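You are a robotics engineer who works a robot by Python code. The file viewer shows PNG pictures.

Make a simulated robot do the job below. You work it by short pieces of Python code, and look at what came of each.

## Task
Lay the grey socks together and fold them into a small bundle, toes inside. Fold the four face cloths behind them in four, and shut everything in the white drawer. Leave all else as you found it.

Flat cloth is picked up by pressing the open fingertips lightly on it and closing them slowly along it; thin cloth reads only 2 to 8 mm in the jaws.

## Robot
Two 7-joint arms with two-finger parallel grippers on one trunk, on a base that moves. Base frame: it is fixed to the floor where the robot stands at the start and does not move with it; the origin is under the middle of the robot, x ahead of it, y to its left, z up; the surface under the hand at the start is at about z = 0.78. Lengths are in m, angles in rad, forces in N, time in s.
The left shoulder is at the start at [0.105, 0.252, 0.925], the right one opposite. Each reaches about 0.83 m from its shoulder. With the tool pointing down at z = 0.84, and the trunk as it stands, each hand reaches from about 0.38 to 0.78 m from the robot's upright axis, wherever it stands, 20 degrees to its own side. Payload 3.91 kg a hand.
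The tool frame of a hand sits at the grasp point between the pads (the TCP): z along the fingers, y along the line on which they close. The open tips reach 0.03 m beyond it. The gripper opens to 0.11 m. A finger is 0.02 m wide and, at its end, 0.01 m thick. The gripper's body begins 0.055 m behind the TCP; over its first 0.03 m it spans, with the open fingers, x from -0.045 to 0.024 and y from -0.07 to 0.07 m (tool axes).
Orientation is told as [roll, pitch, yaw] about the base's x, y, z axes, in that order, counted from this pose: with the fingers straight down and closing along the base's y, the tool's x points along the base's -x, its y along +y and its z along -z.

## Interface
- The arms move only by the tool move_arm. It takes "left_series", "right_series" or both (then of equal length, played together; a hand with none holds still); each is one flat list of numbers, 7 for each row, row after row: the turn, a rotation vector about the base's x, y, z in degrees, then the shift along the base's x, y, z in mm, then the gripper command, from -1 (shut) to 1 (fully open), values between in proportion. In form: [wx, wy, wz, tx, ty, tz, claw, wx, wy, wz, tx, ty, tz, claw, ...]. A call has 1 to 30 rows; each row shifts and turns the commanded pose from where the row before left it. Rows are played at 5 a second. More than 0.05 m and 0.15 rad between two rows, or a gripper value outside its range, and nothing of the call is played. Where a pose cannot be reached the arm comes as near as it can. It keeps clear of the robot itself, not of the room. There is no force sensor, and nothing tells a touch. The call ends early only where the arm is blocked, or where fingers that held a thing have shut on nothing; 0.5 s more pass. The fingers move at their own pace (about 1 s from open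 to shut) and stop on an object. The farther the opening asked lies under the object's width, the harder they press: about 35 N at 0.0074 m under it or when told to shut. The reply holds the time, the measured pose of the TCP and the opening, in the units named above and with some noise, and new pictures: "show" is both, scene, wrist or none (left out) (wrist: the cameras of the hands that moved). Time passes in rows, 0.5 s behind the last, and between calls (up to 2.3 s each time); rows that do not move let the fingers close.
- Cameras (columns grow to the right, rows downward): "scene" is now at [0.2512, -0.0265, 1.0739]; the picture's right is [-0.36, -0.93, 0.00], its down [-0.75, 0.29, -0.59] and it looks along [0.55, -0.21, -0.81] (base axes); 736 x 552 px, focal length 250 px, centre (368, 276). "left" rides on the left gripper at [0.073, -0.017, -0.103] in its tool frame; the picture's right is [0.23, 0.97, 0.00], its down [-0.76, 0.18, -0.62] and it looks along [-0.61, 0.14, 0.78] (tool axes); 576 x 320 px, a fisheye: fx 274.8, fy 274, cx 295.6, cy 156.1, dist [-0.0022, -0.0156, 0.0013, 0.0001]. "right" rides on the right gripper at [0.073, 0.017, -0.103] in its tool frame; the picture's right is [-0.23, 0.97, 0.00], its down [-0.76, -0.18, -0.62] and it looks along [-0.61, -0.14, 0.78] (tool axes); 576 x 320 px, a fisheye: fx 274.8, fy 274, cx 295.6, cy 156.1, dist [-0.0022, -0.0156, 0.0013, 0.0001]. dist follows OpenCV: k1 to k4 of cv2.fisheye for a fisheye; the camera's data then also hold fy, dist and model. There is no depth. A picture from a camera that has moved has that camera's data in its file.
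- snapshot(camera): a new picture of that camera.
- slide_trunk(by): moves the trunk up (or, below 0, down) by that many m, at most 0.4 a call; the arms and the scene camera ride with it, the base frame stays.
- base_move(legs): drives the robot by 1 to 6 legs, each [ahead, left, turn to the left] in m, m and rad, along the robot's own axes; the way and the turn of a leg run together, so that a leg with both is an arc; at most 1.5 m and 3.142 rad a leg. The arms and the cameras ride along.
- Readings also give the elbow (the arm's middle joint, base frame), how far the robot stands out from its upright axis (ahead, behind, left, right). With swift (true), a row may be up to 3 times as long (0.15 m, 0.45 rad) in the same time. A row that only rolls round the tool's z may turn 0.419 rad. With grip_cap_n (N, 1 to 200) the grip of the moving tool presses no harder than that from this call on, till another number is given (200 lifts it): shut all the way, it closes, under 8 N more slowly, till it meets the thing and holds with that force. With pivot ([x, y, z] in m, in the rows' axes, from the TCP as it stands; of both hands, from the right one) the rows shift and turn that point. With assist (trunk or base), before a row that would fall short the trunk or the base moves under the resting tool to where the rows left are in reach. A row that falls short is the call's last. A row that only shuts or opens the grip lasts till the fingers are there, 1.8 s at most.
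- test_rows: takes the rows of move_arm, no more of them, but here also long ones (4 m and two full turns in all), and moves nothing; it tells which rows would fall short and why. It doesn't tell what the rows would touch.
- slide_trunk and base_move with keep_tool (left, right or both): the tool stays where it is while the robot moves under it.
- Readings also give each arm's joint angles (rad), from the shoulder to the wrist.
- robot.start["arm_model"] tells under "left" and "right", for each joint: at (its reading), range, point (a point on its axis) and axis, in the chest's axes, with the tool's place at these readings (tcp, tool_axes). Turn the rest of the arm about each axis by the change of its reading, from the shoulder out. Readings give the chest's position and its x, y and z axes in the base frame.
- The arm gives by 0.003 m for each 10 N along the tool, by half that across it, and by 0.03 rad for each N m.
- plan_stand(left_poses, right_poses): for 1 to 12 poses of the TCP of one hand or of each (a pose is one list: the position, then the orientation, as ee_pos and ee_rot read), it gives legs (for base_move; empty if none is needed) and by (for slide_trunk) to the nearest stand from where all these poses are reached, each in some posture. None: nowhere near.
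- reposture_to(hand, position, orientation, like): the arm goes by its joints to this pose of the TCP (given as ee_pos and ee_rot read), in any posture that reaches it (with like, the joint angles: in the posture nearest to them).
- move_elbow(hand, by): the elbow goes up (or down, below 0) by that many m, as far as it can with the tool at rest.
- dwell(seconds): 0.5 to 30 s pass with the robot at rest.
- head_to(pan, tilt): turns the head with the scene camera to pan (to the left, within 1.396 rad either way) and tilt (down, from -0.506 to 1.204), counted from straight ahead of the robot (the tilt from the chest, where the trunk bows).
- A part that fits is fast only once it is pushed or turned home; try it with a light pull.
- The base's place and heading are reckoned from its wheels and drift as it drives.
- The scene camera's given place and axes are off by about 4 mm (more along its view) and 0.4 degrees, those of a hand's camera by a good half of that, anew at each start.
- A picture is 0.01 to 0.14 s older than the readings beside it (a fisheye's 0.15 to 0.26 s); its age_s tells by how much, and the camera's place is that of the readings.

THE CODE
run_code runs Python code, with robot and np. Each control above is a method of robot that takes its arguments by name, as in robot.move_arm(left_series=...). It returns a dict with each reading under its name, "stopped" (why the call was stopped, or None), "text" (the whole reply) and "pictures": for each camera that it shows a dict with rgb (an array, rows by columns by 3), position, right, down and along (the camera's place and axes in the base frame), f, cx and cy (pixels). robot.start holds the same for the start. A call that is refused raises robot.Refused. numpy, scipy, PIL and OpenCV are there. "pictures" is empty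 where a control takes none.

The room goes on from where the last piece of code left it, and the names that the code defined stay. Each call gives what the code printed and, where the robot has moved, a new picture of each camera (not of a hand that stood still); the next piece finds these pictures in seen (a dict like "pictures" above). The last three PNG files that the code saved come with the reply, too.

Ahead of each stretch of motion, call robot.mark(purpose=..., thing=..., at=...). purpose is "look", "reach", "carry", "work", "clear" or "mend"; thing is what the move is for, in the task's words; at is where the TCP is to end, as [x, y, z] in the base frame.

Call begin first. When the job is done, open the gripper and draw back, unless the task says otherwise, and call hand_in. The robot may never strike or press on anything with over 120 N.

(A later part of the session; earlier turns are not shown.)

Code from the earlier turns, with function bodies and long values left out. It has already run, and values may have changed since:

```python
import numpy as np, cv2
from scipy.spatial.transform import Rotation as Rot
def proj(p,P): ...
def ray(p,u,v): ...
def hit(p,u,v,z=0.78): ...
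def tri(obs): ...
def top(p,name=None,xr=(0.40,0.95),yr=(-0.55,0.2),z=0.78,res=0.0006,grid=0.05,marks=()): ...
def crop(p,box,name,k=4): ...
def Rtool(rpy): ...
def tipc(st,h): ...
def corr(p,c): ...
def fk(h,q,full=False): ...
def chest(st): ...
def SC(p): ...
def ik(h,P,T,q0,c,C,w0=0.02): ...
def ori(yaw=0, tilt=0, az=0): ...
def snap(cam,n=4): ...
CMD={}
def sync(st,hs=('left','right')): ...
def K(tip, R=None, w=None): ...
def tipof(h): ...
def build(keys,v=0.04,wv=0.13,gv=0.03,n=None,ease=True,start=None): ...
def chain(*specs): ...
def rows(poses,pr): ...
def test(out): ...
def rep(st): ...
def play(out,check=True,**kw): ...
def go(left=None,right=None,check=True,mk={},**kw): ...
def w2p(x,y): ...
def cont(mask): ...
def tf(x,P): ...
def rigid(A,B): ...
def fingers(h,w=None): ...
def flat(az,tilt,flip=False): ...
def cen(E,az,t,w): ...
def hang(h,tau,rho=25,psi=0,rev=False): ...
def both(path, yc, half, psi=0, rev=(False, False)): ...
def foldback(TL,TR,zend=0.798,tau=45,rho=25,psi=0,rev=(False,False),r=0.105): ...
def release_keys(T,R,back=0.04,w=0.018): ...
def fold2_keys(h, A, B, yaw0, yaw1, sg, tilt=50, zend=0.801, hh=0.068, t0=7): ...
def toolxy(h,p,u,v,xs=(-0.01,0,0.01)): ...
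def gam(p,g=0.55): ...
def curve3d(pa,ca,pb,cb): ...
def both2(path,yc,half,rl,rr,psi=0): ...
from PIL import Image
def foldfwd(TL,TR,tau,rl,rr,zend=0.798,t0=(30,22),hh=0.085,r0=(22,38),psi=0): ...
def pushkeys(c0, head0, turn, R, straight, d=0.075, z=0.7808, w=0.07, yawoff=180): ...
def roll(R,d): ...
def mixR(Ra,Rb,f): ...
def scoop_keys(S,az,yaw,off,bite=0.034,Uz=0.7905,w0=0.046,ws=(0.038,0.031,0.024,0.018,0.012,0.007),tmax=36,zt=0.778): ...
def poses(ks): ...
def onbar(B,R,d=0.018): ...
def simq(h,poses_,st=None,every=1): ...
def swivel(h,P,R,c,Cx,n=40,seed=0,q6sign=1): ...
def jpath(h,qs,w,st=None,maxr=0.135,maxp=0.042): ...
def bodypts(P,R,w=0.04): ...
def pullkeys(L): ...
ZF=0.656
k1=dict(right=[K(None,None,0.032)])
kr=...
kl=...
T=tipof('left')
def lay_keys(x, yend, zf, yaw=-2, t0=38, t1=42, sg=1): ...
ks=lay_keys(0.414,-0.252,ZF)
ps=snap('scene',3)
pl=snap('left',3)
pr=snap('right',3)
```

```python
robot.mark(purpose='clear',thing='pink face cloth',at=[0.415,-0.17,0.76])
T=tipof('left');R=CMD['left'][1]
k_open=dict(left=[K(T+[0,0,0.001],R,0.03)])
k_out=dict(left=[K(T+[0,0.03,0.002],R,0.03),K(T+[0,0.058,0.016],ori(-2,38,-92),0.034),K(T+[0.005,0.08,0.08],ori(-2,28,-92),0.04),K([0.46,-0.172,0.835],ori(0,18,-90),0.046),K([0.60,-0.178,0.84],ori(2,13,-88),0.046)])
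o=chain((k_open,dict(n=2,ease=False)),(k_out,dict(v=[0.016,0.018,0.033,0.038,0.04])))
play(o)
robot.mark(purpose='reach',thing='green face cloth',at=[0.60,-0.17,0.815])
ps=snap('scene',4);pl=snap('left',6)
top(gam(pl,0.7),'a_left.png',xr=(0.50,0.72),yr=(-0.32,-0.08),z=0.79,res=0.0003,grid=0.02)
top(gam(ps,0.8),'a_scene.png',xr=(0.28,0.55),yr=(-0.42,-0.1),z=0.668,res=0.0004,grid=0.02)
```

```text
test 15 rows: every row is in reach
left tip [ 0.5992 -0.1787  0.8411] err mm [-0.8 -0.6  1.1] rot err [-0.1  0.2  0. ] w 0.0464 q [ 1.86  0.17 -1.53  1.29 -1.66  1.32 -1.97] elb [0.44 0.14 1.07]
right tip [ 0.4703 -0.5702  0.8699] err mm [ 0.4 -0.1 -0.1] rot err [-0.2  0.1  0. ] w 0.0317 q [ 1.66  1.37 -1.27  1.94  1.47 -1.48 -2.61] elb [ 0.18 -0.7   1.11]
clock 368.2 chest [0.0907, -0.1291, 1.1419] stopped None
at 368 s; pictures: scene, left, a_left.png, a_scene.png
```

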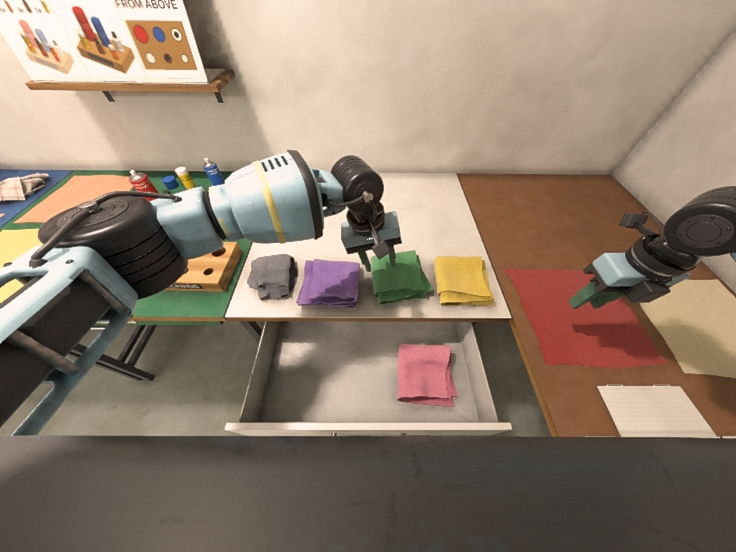

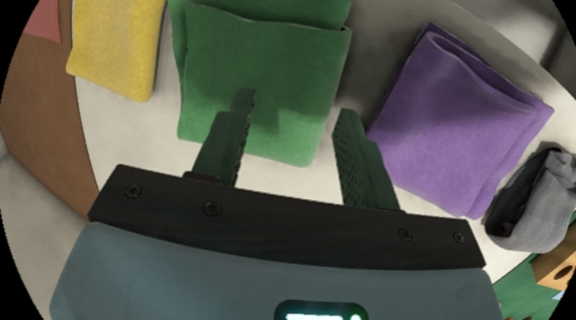

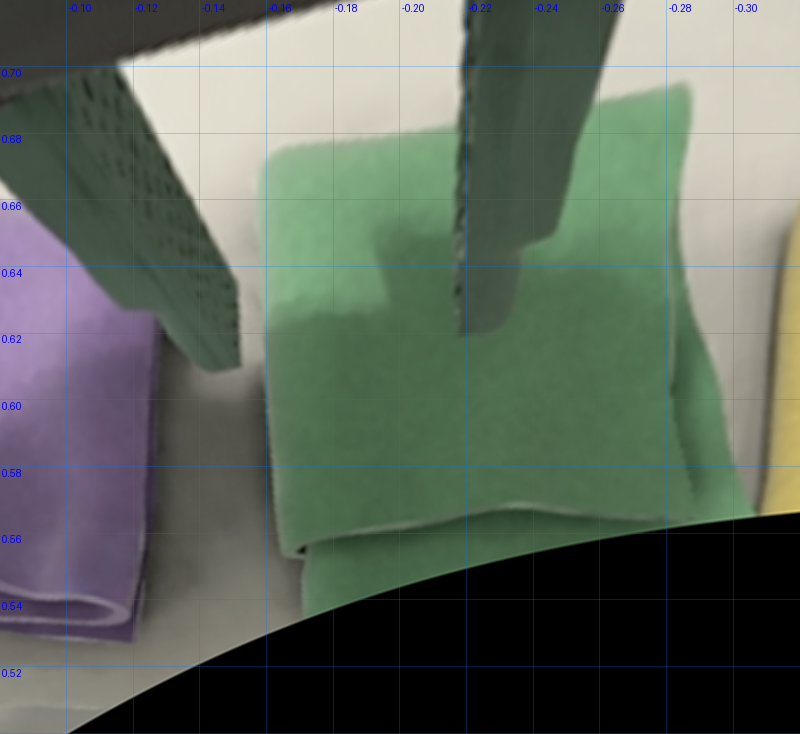

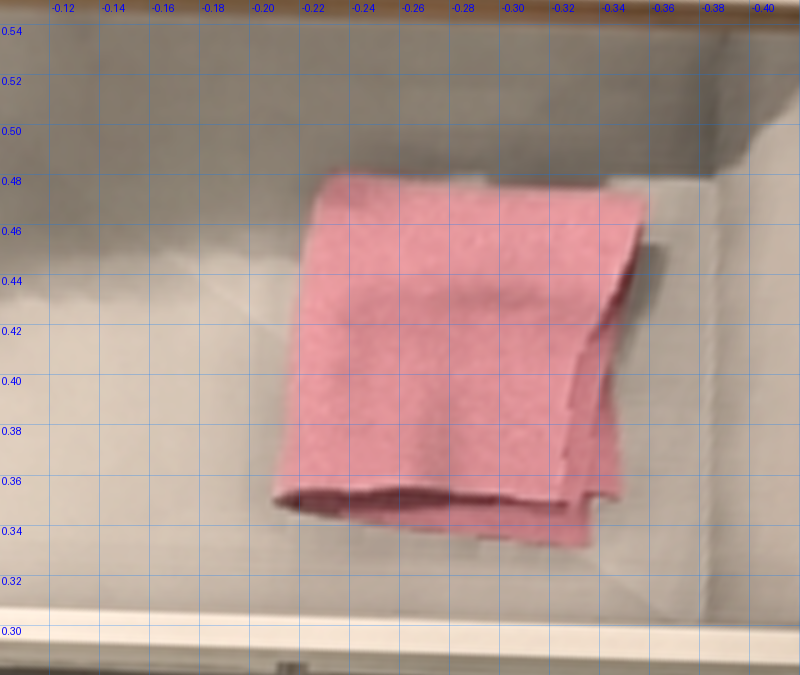

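```python
ks=scoop_keys((0.612,-0.160),-87,3,(-0.001,-0.0005,0.001),Uz=0.7888,zt=0.7772)
o=build(dict(left=[K(ks[0][0]+[0,0,0.016],ks[0][1],ks[0][2]),ks[0]]),v=[0.025,0.01])
play(dict(left=o['left']+poses(ks[1:])))
pl=snap('left',3);crop(gam(pl,0.6),(150,0,400,200),'a_c.png',4)
```

```text
test 12 rows: every row is in reach
left tip [ 0.6141 -0.1902  0.7871] err mm [-0.4  0.4  1.4] rot err [ 0.   0.2 -0. ] w 0.009 q [ 1.62  0.29 -1.4   1.27 -1.6   0.96 -2.22] elb [0.42 0.18 1.  ]
right tip [ 0.4701 -0.5702  0.87  ] err mm [ 0.2 -0.2  0. ] rot err [-0.1  0.1  0.1] w 0.0317 q [ 1.66  1.37 -1.27  1.94  1.47 -1.48 -2.61] elb [ 0.18 -0.7   1.11]
clock 371.3 chest [0.0904, -0.1291, 1.142] stopped None
at 371 s; pictures: scene, left, a_c.png
```

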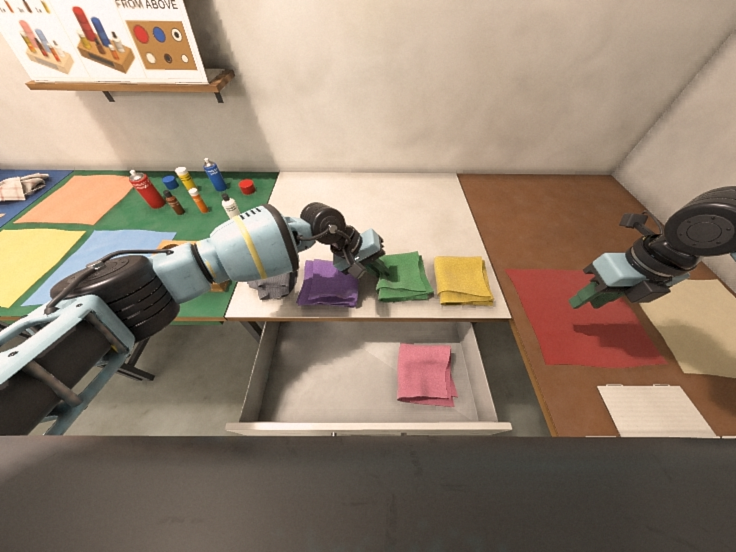

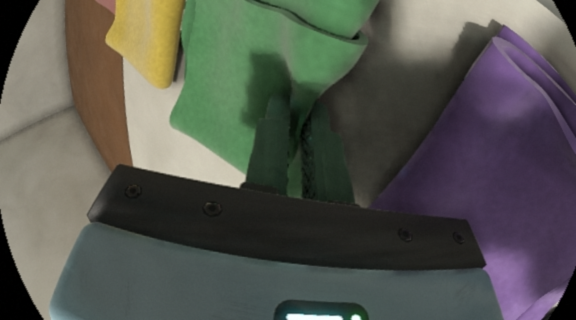

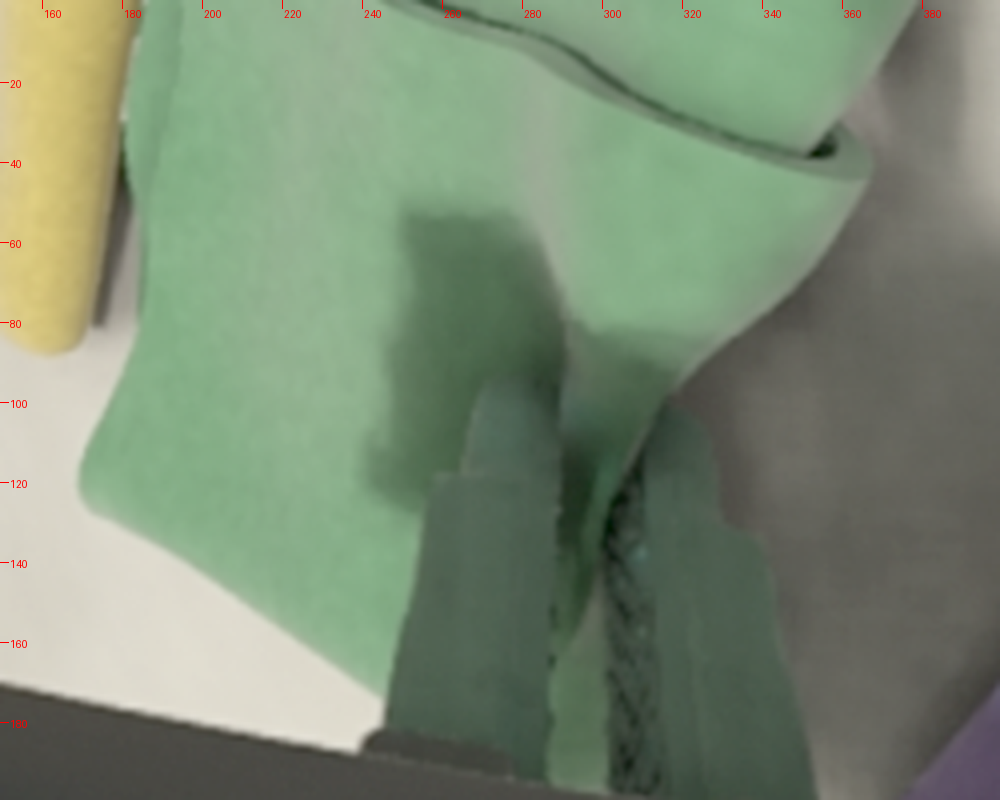

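```python
robot.mark(purpose='carry',thing='green face cloth',at=[0.415,-0.215,0.72])
go(left=[K([0.614,-0.20,0.835],ori(3,36,-87)),K([0.595,-0.225,0.915],ori(2,36,-88)),K([0.52,-0.275,0.945],ori(1,37,-89)),K([0.425,-0.325,0.90],ori(1,38,-89)),K([0.412,-0.335,0.86],ori(1,38,-89))],v=[0.022,0.03,0.035,0.033,0.022])
ps=snap('scene',1);ps=snap('scene',2);pl=snap('left',2);pr=snap('right',2)
crop(gam(ps,0.7),(380,290,540,440),'a_c.png',6)
crop(gam(pr,0.6),(10,90,200,290),'a_d.png',5)
```

```text
test 15 rows: every row is in reach
left tip [ 0.4114 -0.3351  0.8608] err mm [-0.6 -0.2  0.9] rot err [0.1 0.1 0.1] w 0.0086 q [ 1.73  0.08 -1.57  1.8  -2.02  0.97 -1.34] elb [0.43 0.11 1.03]
right tip [ 0.4703 -0.5702  0.8699] err mm [ 0.4 -0.2 -0.1] rot err [-0.1  0.1  0.1] w 0.0317 q [ 1.66  1.37 -1.27  1.94  1.47 -1.48 -2.61] elb [ 0.18 -0.7   1.11]
clock 374.8 chest [0.0906, -0.1292, 1.1423] stopped None
at 375 s; pictures: scene, left, a_c.png, a_d.png
```

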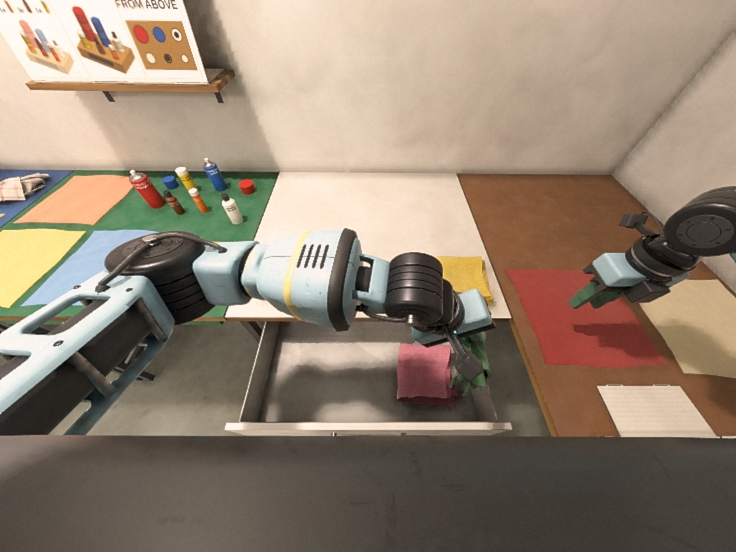

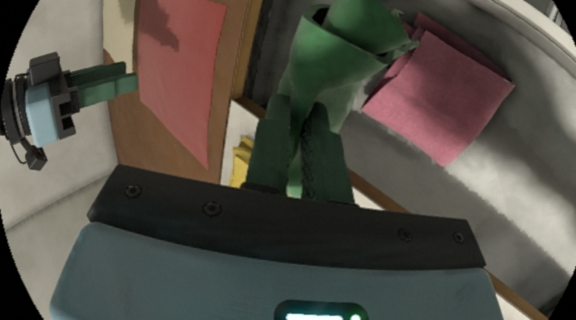

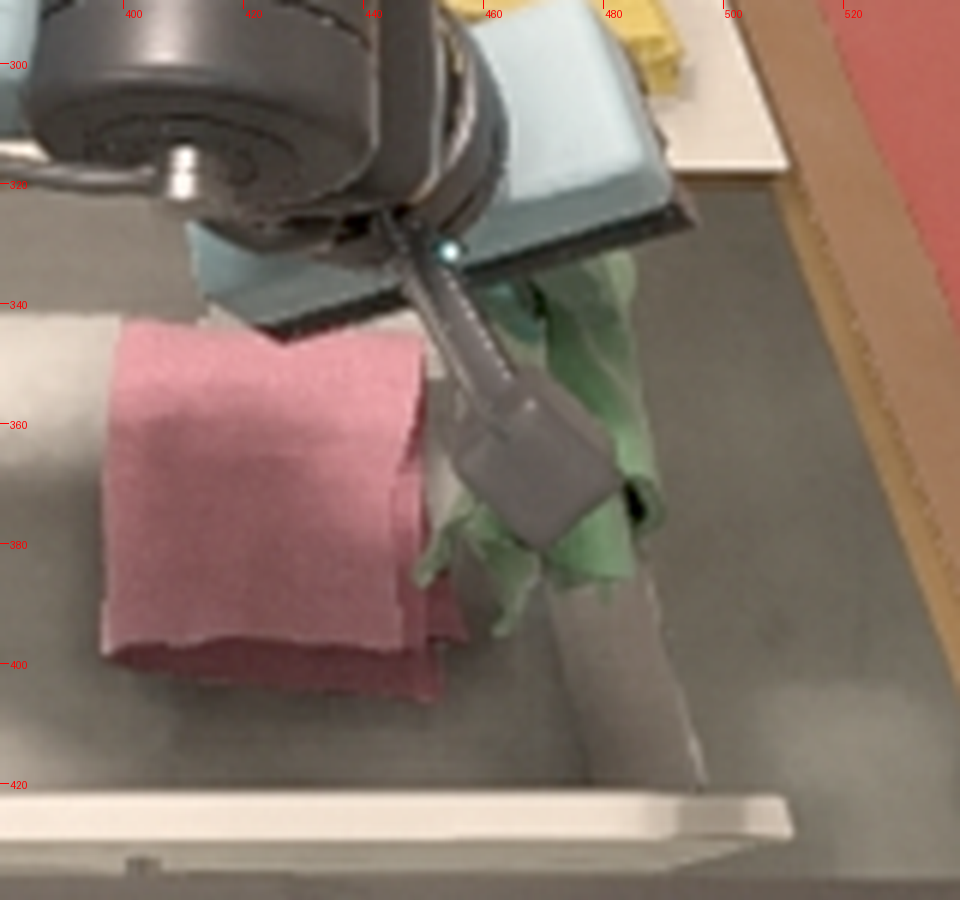

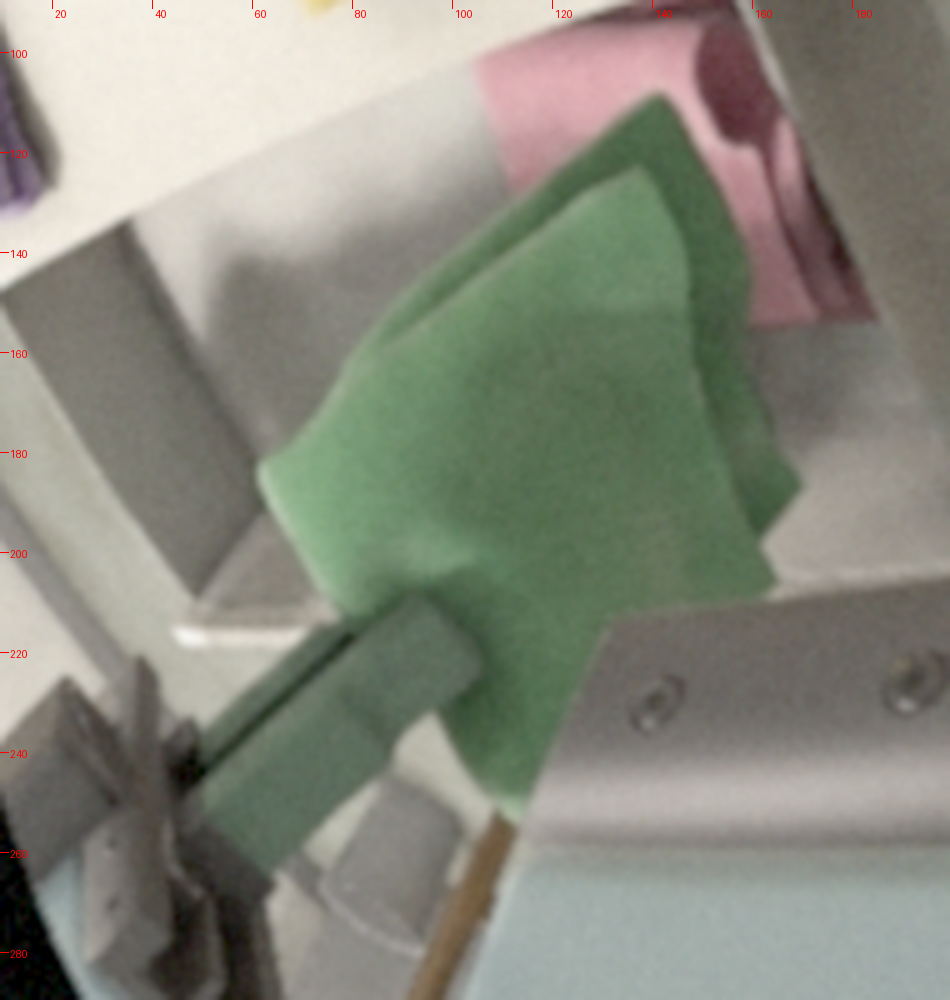

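```python
ps=snap('scene',4);pl=snap('left',4);pr=snap('right',4)
crop(gam(pl,0.5),(260,0,440,160),'a_c.png',6)
crop(gam(ps,0.55),(435,350,500,405),'a_e.png',14)
T=tipof('left')
for n,L in (('c1',[(ps,449,387),(pl,419,43)]),('c2',[(ps,463,395),(pl,402,14)])):
    X,e=tri(L);print(n,(X-T).round(3),e)
```

```text
c1 [-0.048  0.017 -0.148] [array([-1., -1.]), array([-0.8, -2.8])]
c2 [-0.066 -0.009 -0.148] [array([-1.1, -0.4]), array([-1.6, -1.8])]
at 375 s; pictures: a_c.png, a_e.png
```

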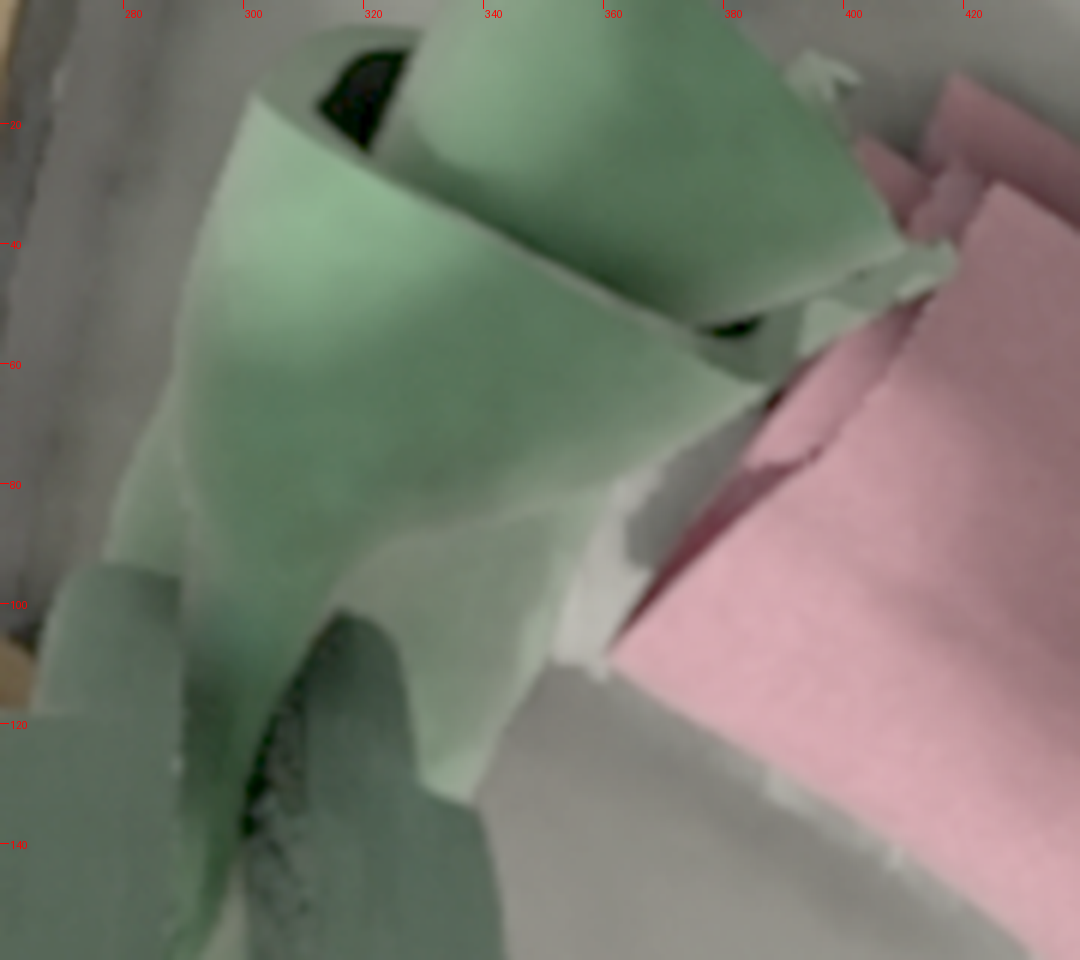

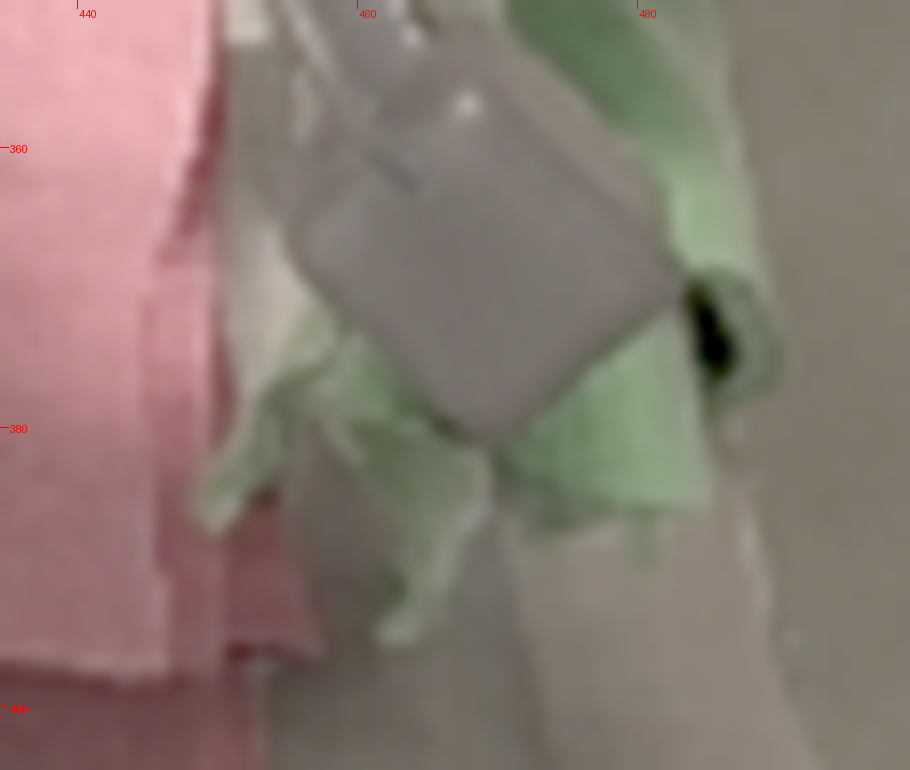

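```python
ks=lay_keys(0.416,-0.232,0.677,yaw=4)
go(left=ks,v=[0.02,0.018,0.015,0.018,0.018,0.016])
ps=snap('scene',3);pl=snap('left',3);pr=snap('right',3)
crop(gam(ps,0.7),(340,300,520,440),'a_c.png',6)
Image.fromarray(gam(pl,0.6)['rgb']).resize((1152,640),Image.LANCZOS).save('a_left.png')
```

```text
test 14 rows: every row is in reach
left tip [ 0.4154 -0.2321  0.6962] err mm [-0.5 -0.2  0.3] rot err [ 0.2  0.2 -0.1] w 0.0086 q [ 1.46  0.38 -1.76  1.79 -2.29  0.6  -1.44] elb [0.38 0.21 0.95]
right tip [ 0.4703 -0.5702  0.8699] err mm [ 0.4 -0.2 -0.1] rot err [-0.1  0.1  0.1] w 0.0317 q [ 1.66  1.37 -1.26  1.94  1.47 -1.48 -2.61] elb [ 0.18 -0.7   1.11]
clock 378.5 chest [0.0907, -0.1292, 1.1419] stopped None
at 379 s; pictures: scene, left, a_c.png, a_left.png
```

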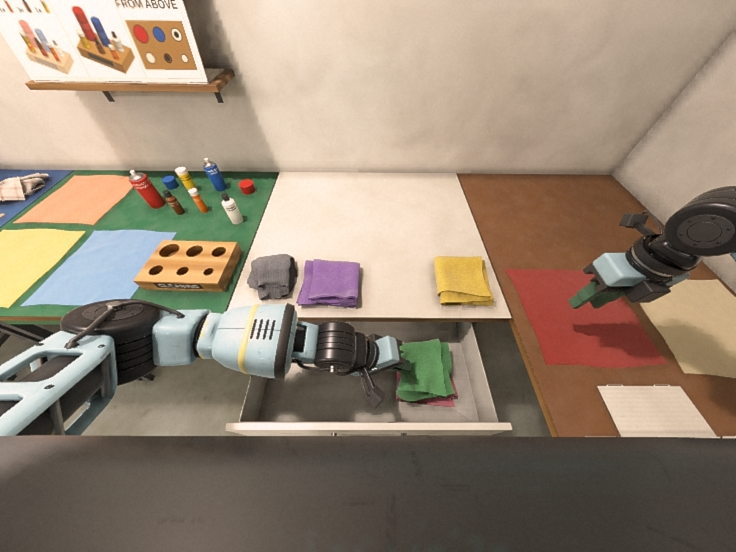

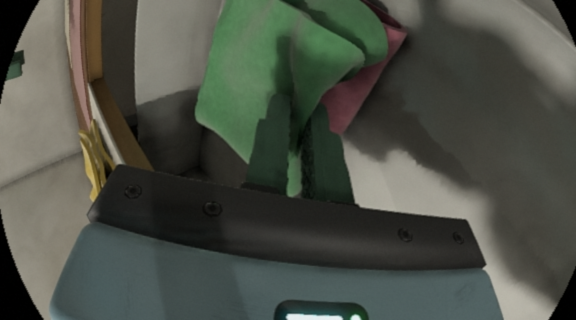

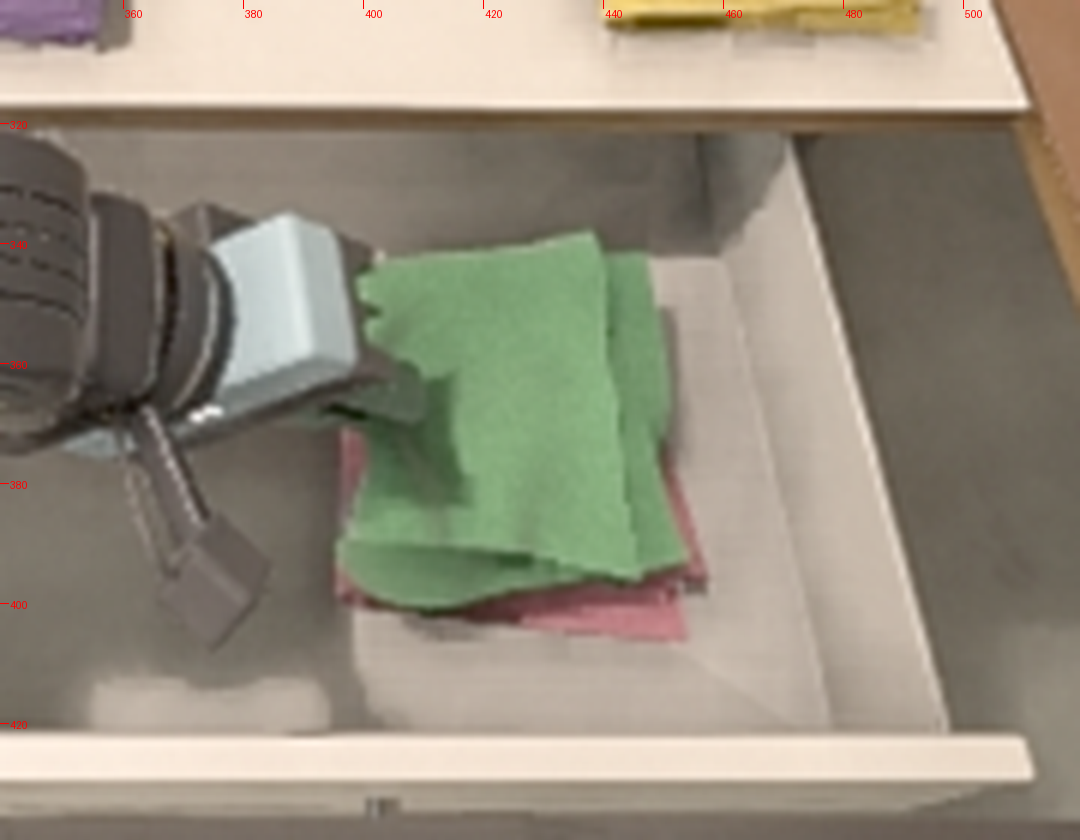

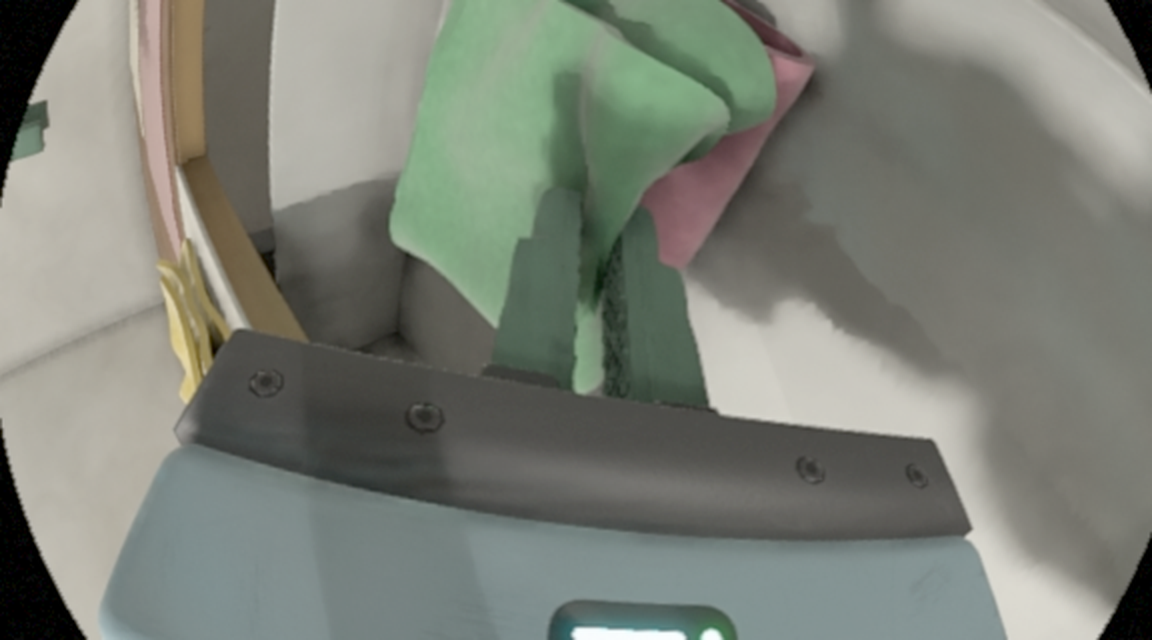

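```python
def lean(ks,deg,az=0):
    a=np.radians(az);Q=Rot.from_rotvec(np.array([np.sin(a),-np.cos(a),0])*np.radians(deg)).as_matrix()
    return [K(k[0]+[0,0,0.01*np.sin(np.radians(abs(deg)))],Q@k[1],k[2]) for k in ks]
T=tipof('left');R=CMD['left'][1]
k_open=dict(left=[K(T+[0,0,0.003],R,0.03)])
for ln in (0,4,8,12):
    ky=lean(scoop_keys((0.598,-0.318),-93,-3,(-0.001,-0.0005,0.001),Uz=0.7888,zt=0.7772),ln)
    k_out=dict(left=[K(T+[0,0.03,0.004],R,0.03),K(T+[0,0.058,0.018],ori(3,38,-87),0.034),K(T+[0.005,0.06,0.075],ori(1,30,-88),0.04),K([0.465,-0.235,0.835],ori(-1,22,-85),0.046),K(ky[0][0]+[-0.005,0.003,0.052],ky[0][1],0.046)])
    o=chain((k_open,dict(n=2,ease=False)),(k_out,dict(v=[0.016,0.018,0.033,0.038,0.04])))
    if test(dict(left=o['left']+poses(ky))): break
print(ln)
```

```text
test 23 rows: left hand would fall short: row 15, 16, 17, 18, 19, 20 (row 15: the arm would meet the robot's body; short by 0.015 m and 0.017 rad; another posture of the arm reaches the last pose; with assist the robot looks for a place from which the rows are in reach)
test 23 rows: left hand would fall short: row 15, 16, 17, 18, 19 (row 15: the arm would meet the robot's body; short by 0.008 m and 0.0 rad; another posture of the arm reaches the last pose; with assist the robot looks for a place from which the rows are in reach)
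test 23 rows: left hand would fall short: row 16, 17, 18 (row 16: the arm would meet the robot's body; short by 0.049 m and 0.0 rad; another posture of the arm reaches the last pose; with assist the robot looks for a place from which the rows are in reach)
test 23 rows: every row is in reach
12
at 379 s; pictures: scene
```

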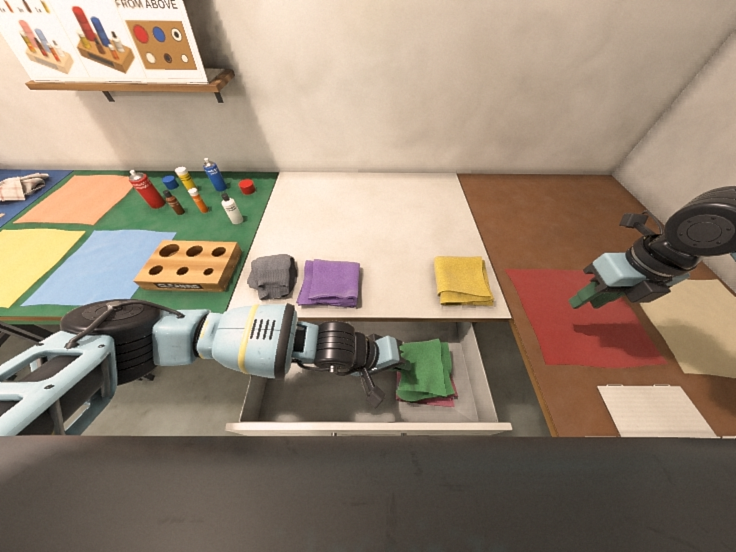

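```python
robot.mark(purpose='clear',thing='green face cloth',at=[0.42,-0.15,0.78])
play(o)
robot.mark(purpose='reach',thing='yellow face cloth',at=[0.59,-0.33,0.815])
ps=snap('scene',4);pl=snap('left',6)
top(gam(pl,0.8),'a_left.png',xr=(0.50,0.72),yr=(-0.48,-0.24),z=0.79,res=0.0003,grid=0.02)
top(gam(ps,0.8),'a_scene.png',xr=(0.28,0.55),yr=(-0.42,-0.1),z=0.69,res=0.0004,grid=0.02)
```

```text
test 15 rows: every row is in reach
left tip [ 0.5921 -0.3262  0.8384] err mm [-1.  -0.1  1.3] rot err [-0.2  0.5 -0.1] w 0.0451 q [ 1.93 -0.26 -1.69  0.93 -1.72  1.17 -1.95] elb [ 0.42 -0.    1.09]
right tip [ 0.4704 -0.57    0.8699] err mm [ 0.5  0.1 -0.1] rot err [-0.2  0.1  0. ] w 0.0317 q [ 1.66  1.37 -1.27  1.94  1.47 -1.48 -2.61] elb [ 0.18 -0.7   1.11]
clock 382.0 chest [0.0906, -0.1289, 1.1426] stopped None
at 382 s; pictures: scene, left, a_left.png, a_scene.png
```

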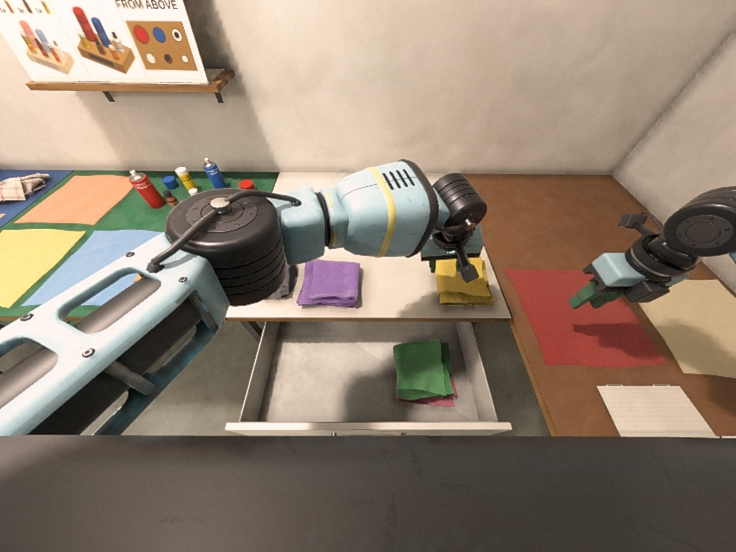

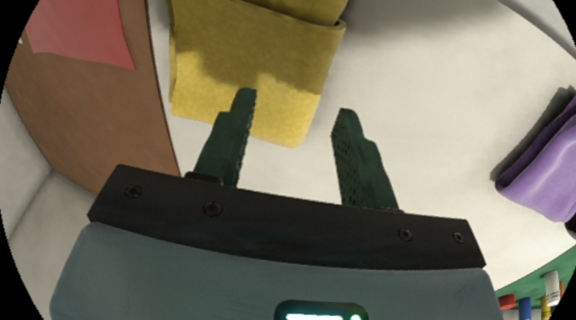

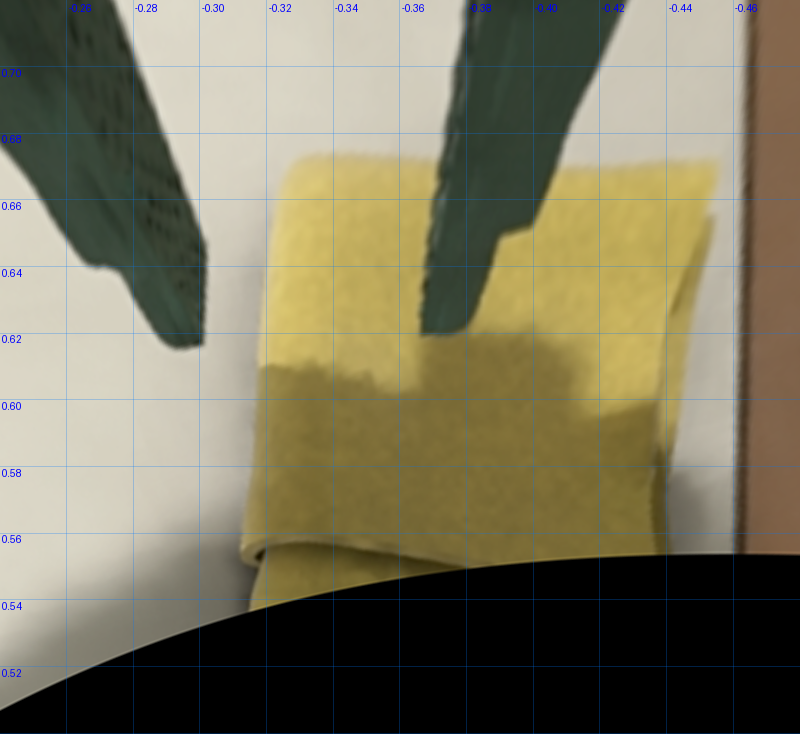

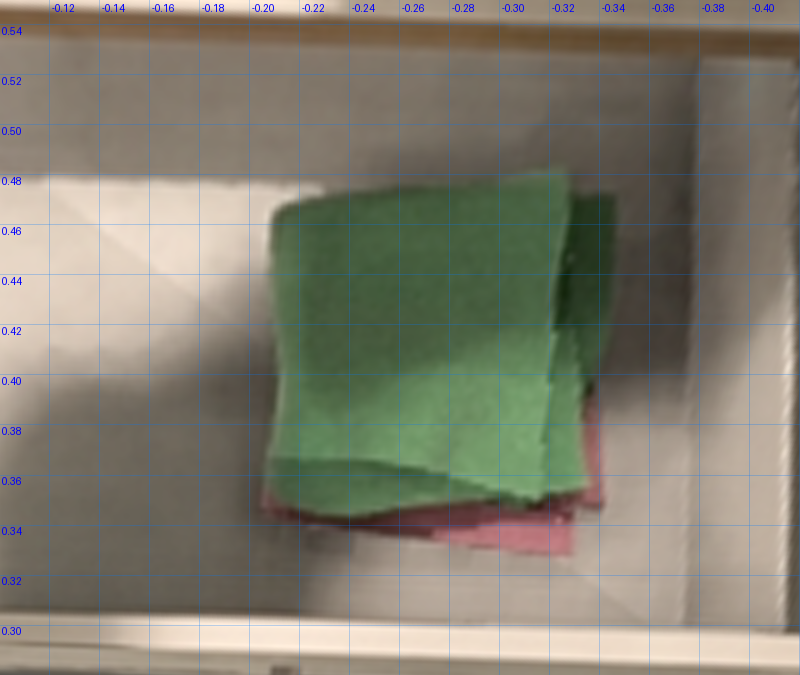

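```python
ky=lean(scoop_keys((0.60,-0.3175),-94,-4,(-0.001,0,0.0013),Uz=0.7885,zt=0.7768),12)
o=build(dict(left=[K(ky[0][0]+[-0.002,0,0.016],ky[0][1],ky[0][2]),ky[0]]),v=[0.025,0.01])
play(dict(left=o['left']+poses(ky[1:])))
pl=snap('left',3);crop(gam(pl,0.7),(150,0,400,200),'a_c.png',4)
```

```text
test 12 rows: left hand would fall short: row 3 (row 3: the arm would meet the robot's body; short by 0.01 m and 0.0 rad; another posture of the arm reaches the last pose; with assist the robot looks for a place from which the rows are in reach)
Traceback (most recent call last):
  File "code178", line 3, in <module>
    play(dict(left=o['left']+poses(ky[1:])))
    ~~~~^^^^^^^^^^^^^^^^^^^^^^^^^^^^^^^^^^^^
  File "code12", line 63, in play
    if check and not test(out): raise RuntimeError('not in reach')
                                ^^^^^^^^^^^^^^^^^^^^^^^^^^^^^^^^^^
RuntimeError: not in reach
at 382 s; pictures: scene
```

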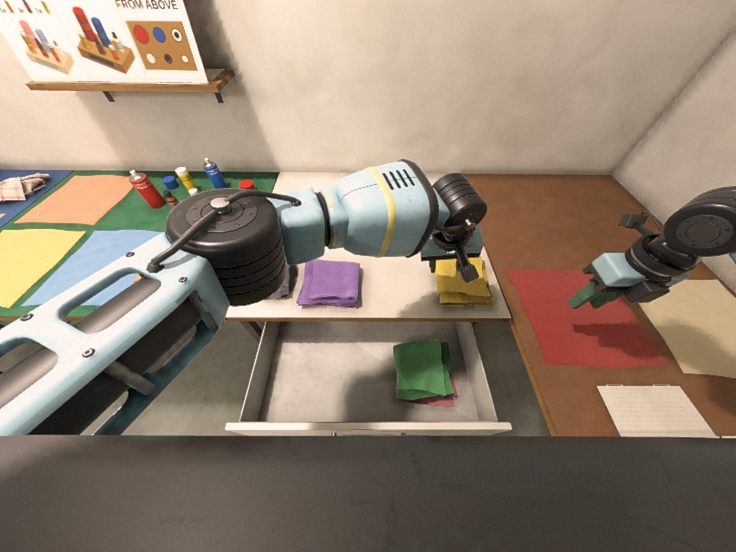

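```python
for ln,x in ((13,0.597),(15,0.597),(17,0.596)):
    ky=lean(scoop_keys((x,-0.3172),-94,-4,(-0.001,0,0.0013),Uz=0.7885,zt=0.7768),ln)
    o=build(dict(left=[K(ky[0][0]+[-0.002,0,0.016],ky[0][1],ky[0][2]),ky[0]]),v=[0.025,0.01])
    oo=dict(left=o['left']+poses(ky[1:]))
    if test(oo):
        print(ln);play(oo,False)
        pl=snap('left',3);crop(gam(pl,0.7),(150,0,400,200),'a_c.png',4);break
```

```text
test 12 rows: every row is in reach
13
left tip [ 0.5955 -0.3488  0.789 ] err mm [-0.4 -0.6  1.7] rot err [0.2 0.1 0.1] w 0.0099 q [ 1.69 -0.1  -1.56  1.02 -1.77  0.79 -2.16] elb [0.42 0.05 1.02]
right tip [ 0.4702 -0.5702  0.8699] err mm [ 0.3 -0.2 -0.1] rot err [-0.1  0.1  0.1] w 0.0317 q [ 1.66  1.37 -1.27  1.94  1.47 -1.48 -2.61] elb [ 0.18 -0.7   1.11]
clock 384.9 chest [0.0908, -0.1291, 1.1417] stopped None
at 385 s; pictures: scene, left, a_c.png
```

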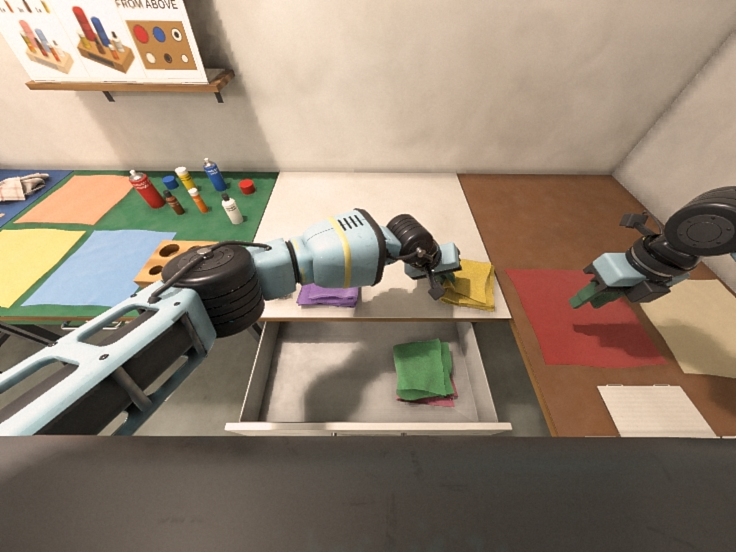

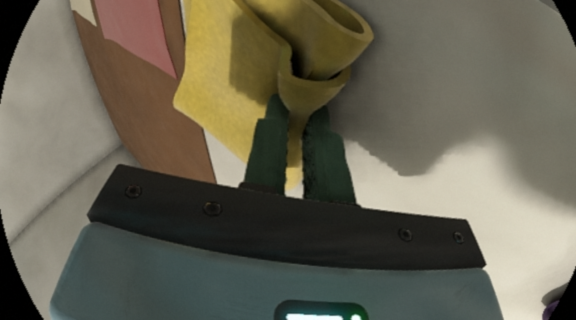

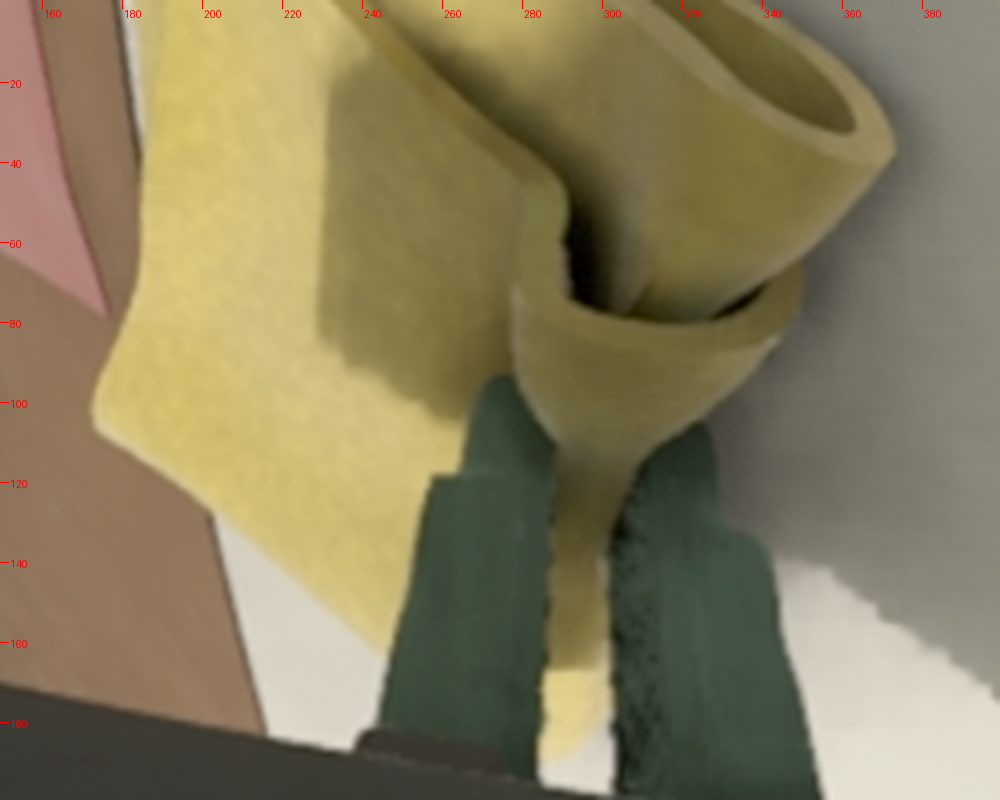

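```python
robot.mark(purpose='carry',thing='yellow face cloth',at=[0.42,-0.07,0.70])
R=CMD['left'][1];Ry=ori(4,38,-86)
go(left=[K([0.597,-0.345,0.835],R),K([0.585,-0.32,0.915],mixR(R,Ry,0.3)),K([0.515,-0.26,0.945],mixR(R,Ry,0.7)),K([0.428,-0.20,0.90],Ry),K([0.414,-0.19,0.85],Ry)],v=[0.022,0.03,0.035,0.033,0.022])
ps=snap('scene',1);ps=snap('scene',3);pl=snap('left',3);pr=snap('right',2)
crop(gam(ps,0.7),(340,290,470,420),'a_c.png',7)
crop(gam(pl,0.5),(240,0,460,180),'a_d.png',5)
```

```text
test 15 rows: every row is in reach
left tip [ 0.4137 -0.1898  0.8512] err mm [-0.3  0.3  1.2] rot err [-0.1 -0.1 -0.2] w 0.0096 q [ 1.7   0.53 -1.57  2.16 -2.05  0.94 -1.37] elb [0.41 0.25 1.03]
right tip [ 0.4703 -0.5702  0.87  ] err mm [ 0.4 -0.2  0. ] rot err [-0.1  0.1  0.1] w 0.0317 q [ 1.66  1.37 -1.26  1.94  1.47 -1.48 -2.61] elb [ 0.18 -0.7   1.1 ]
clock 388.5 chest [0.091, -0.1291, 1.1414] stopped None
at 389 s; pictures: scene, left, a_c.png, a_d.png
```

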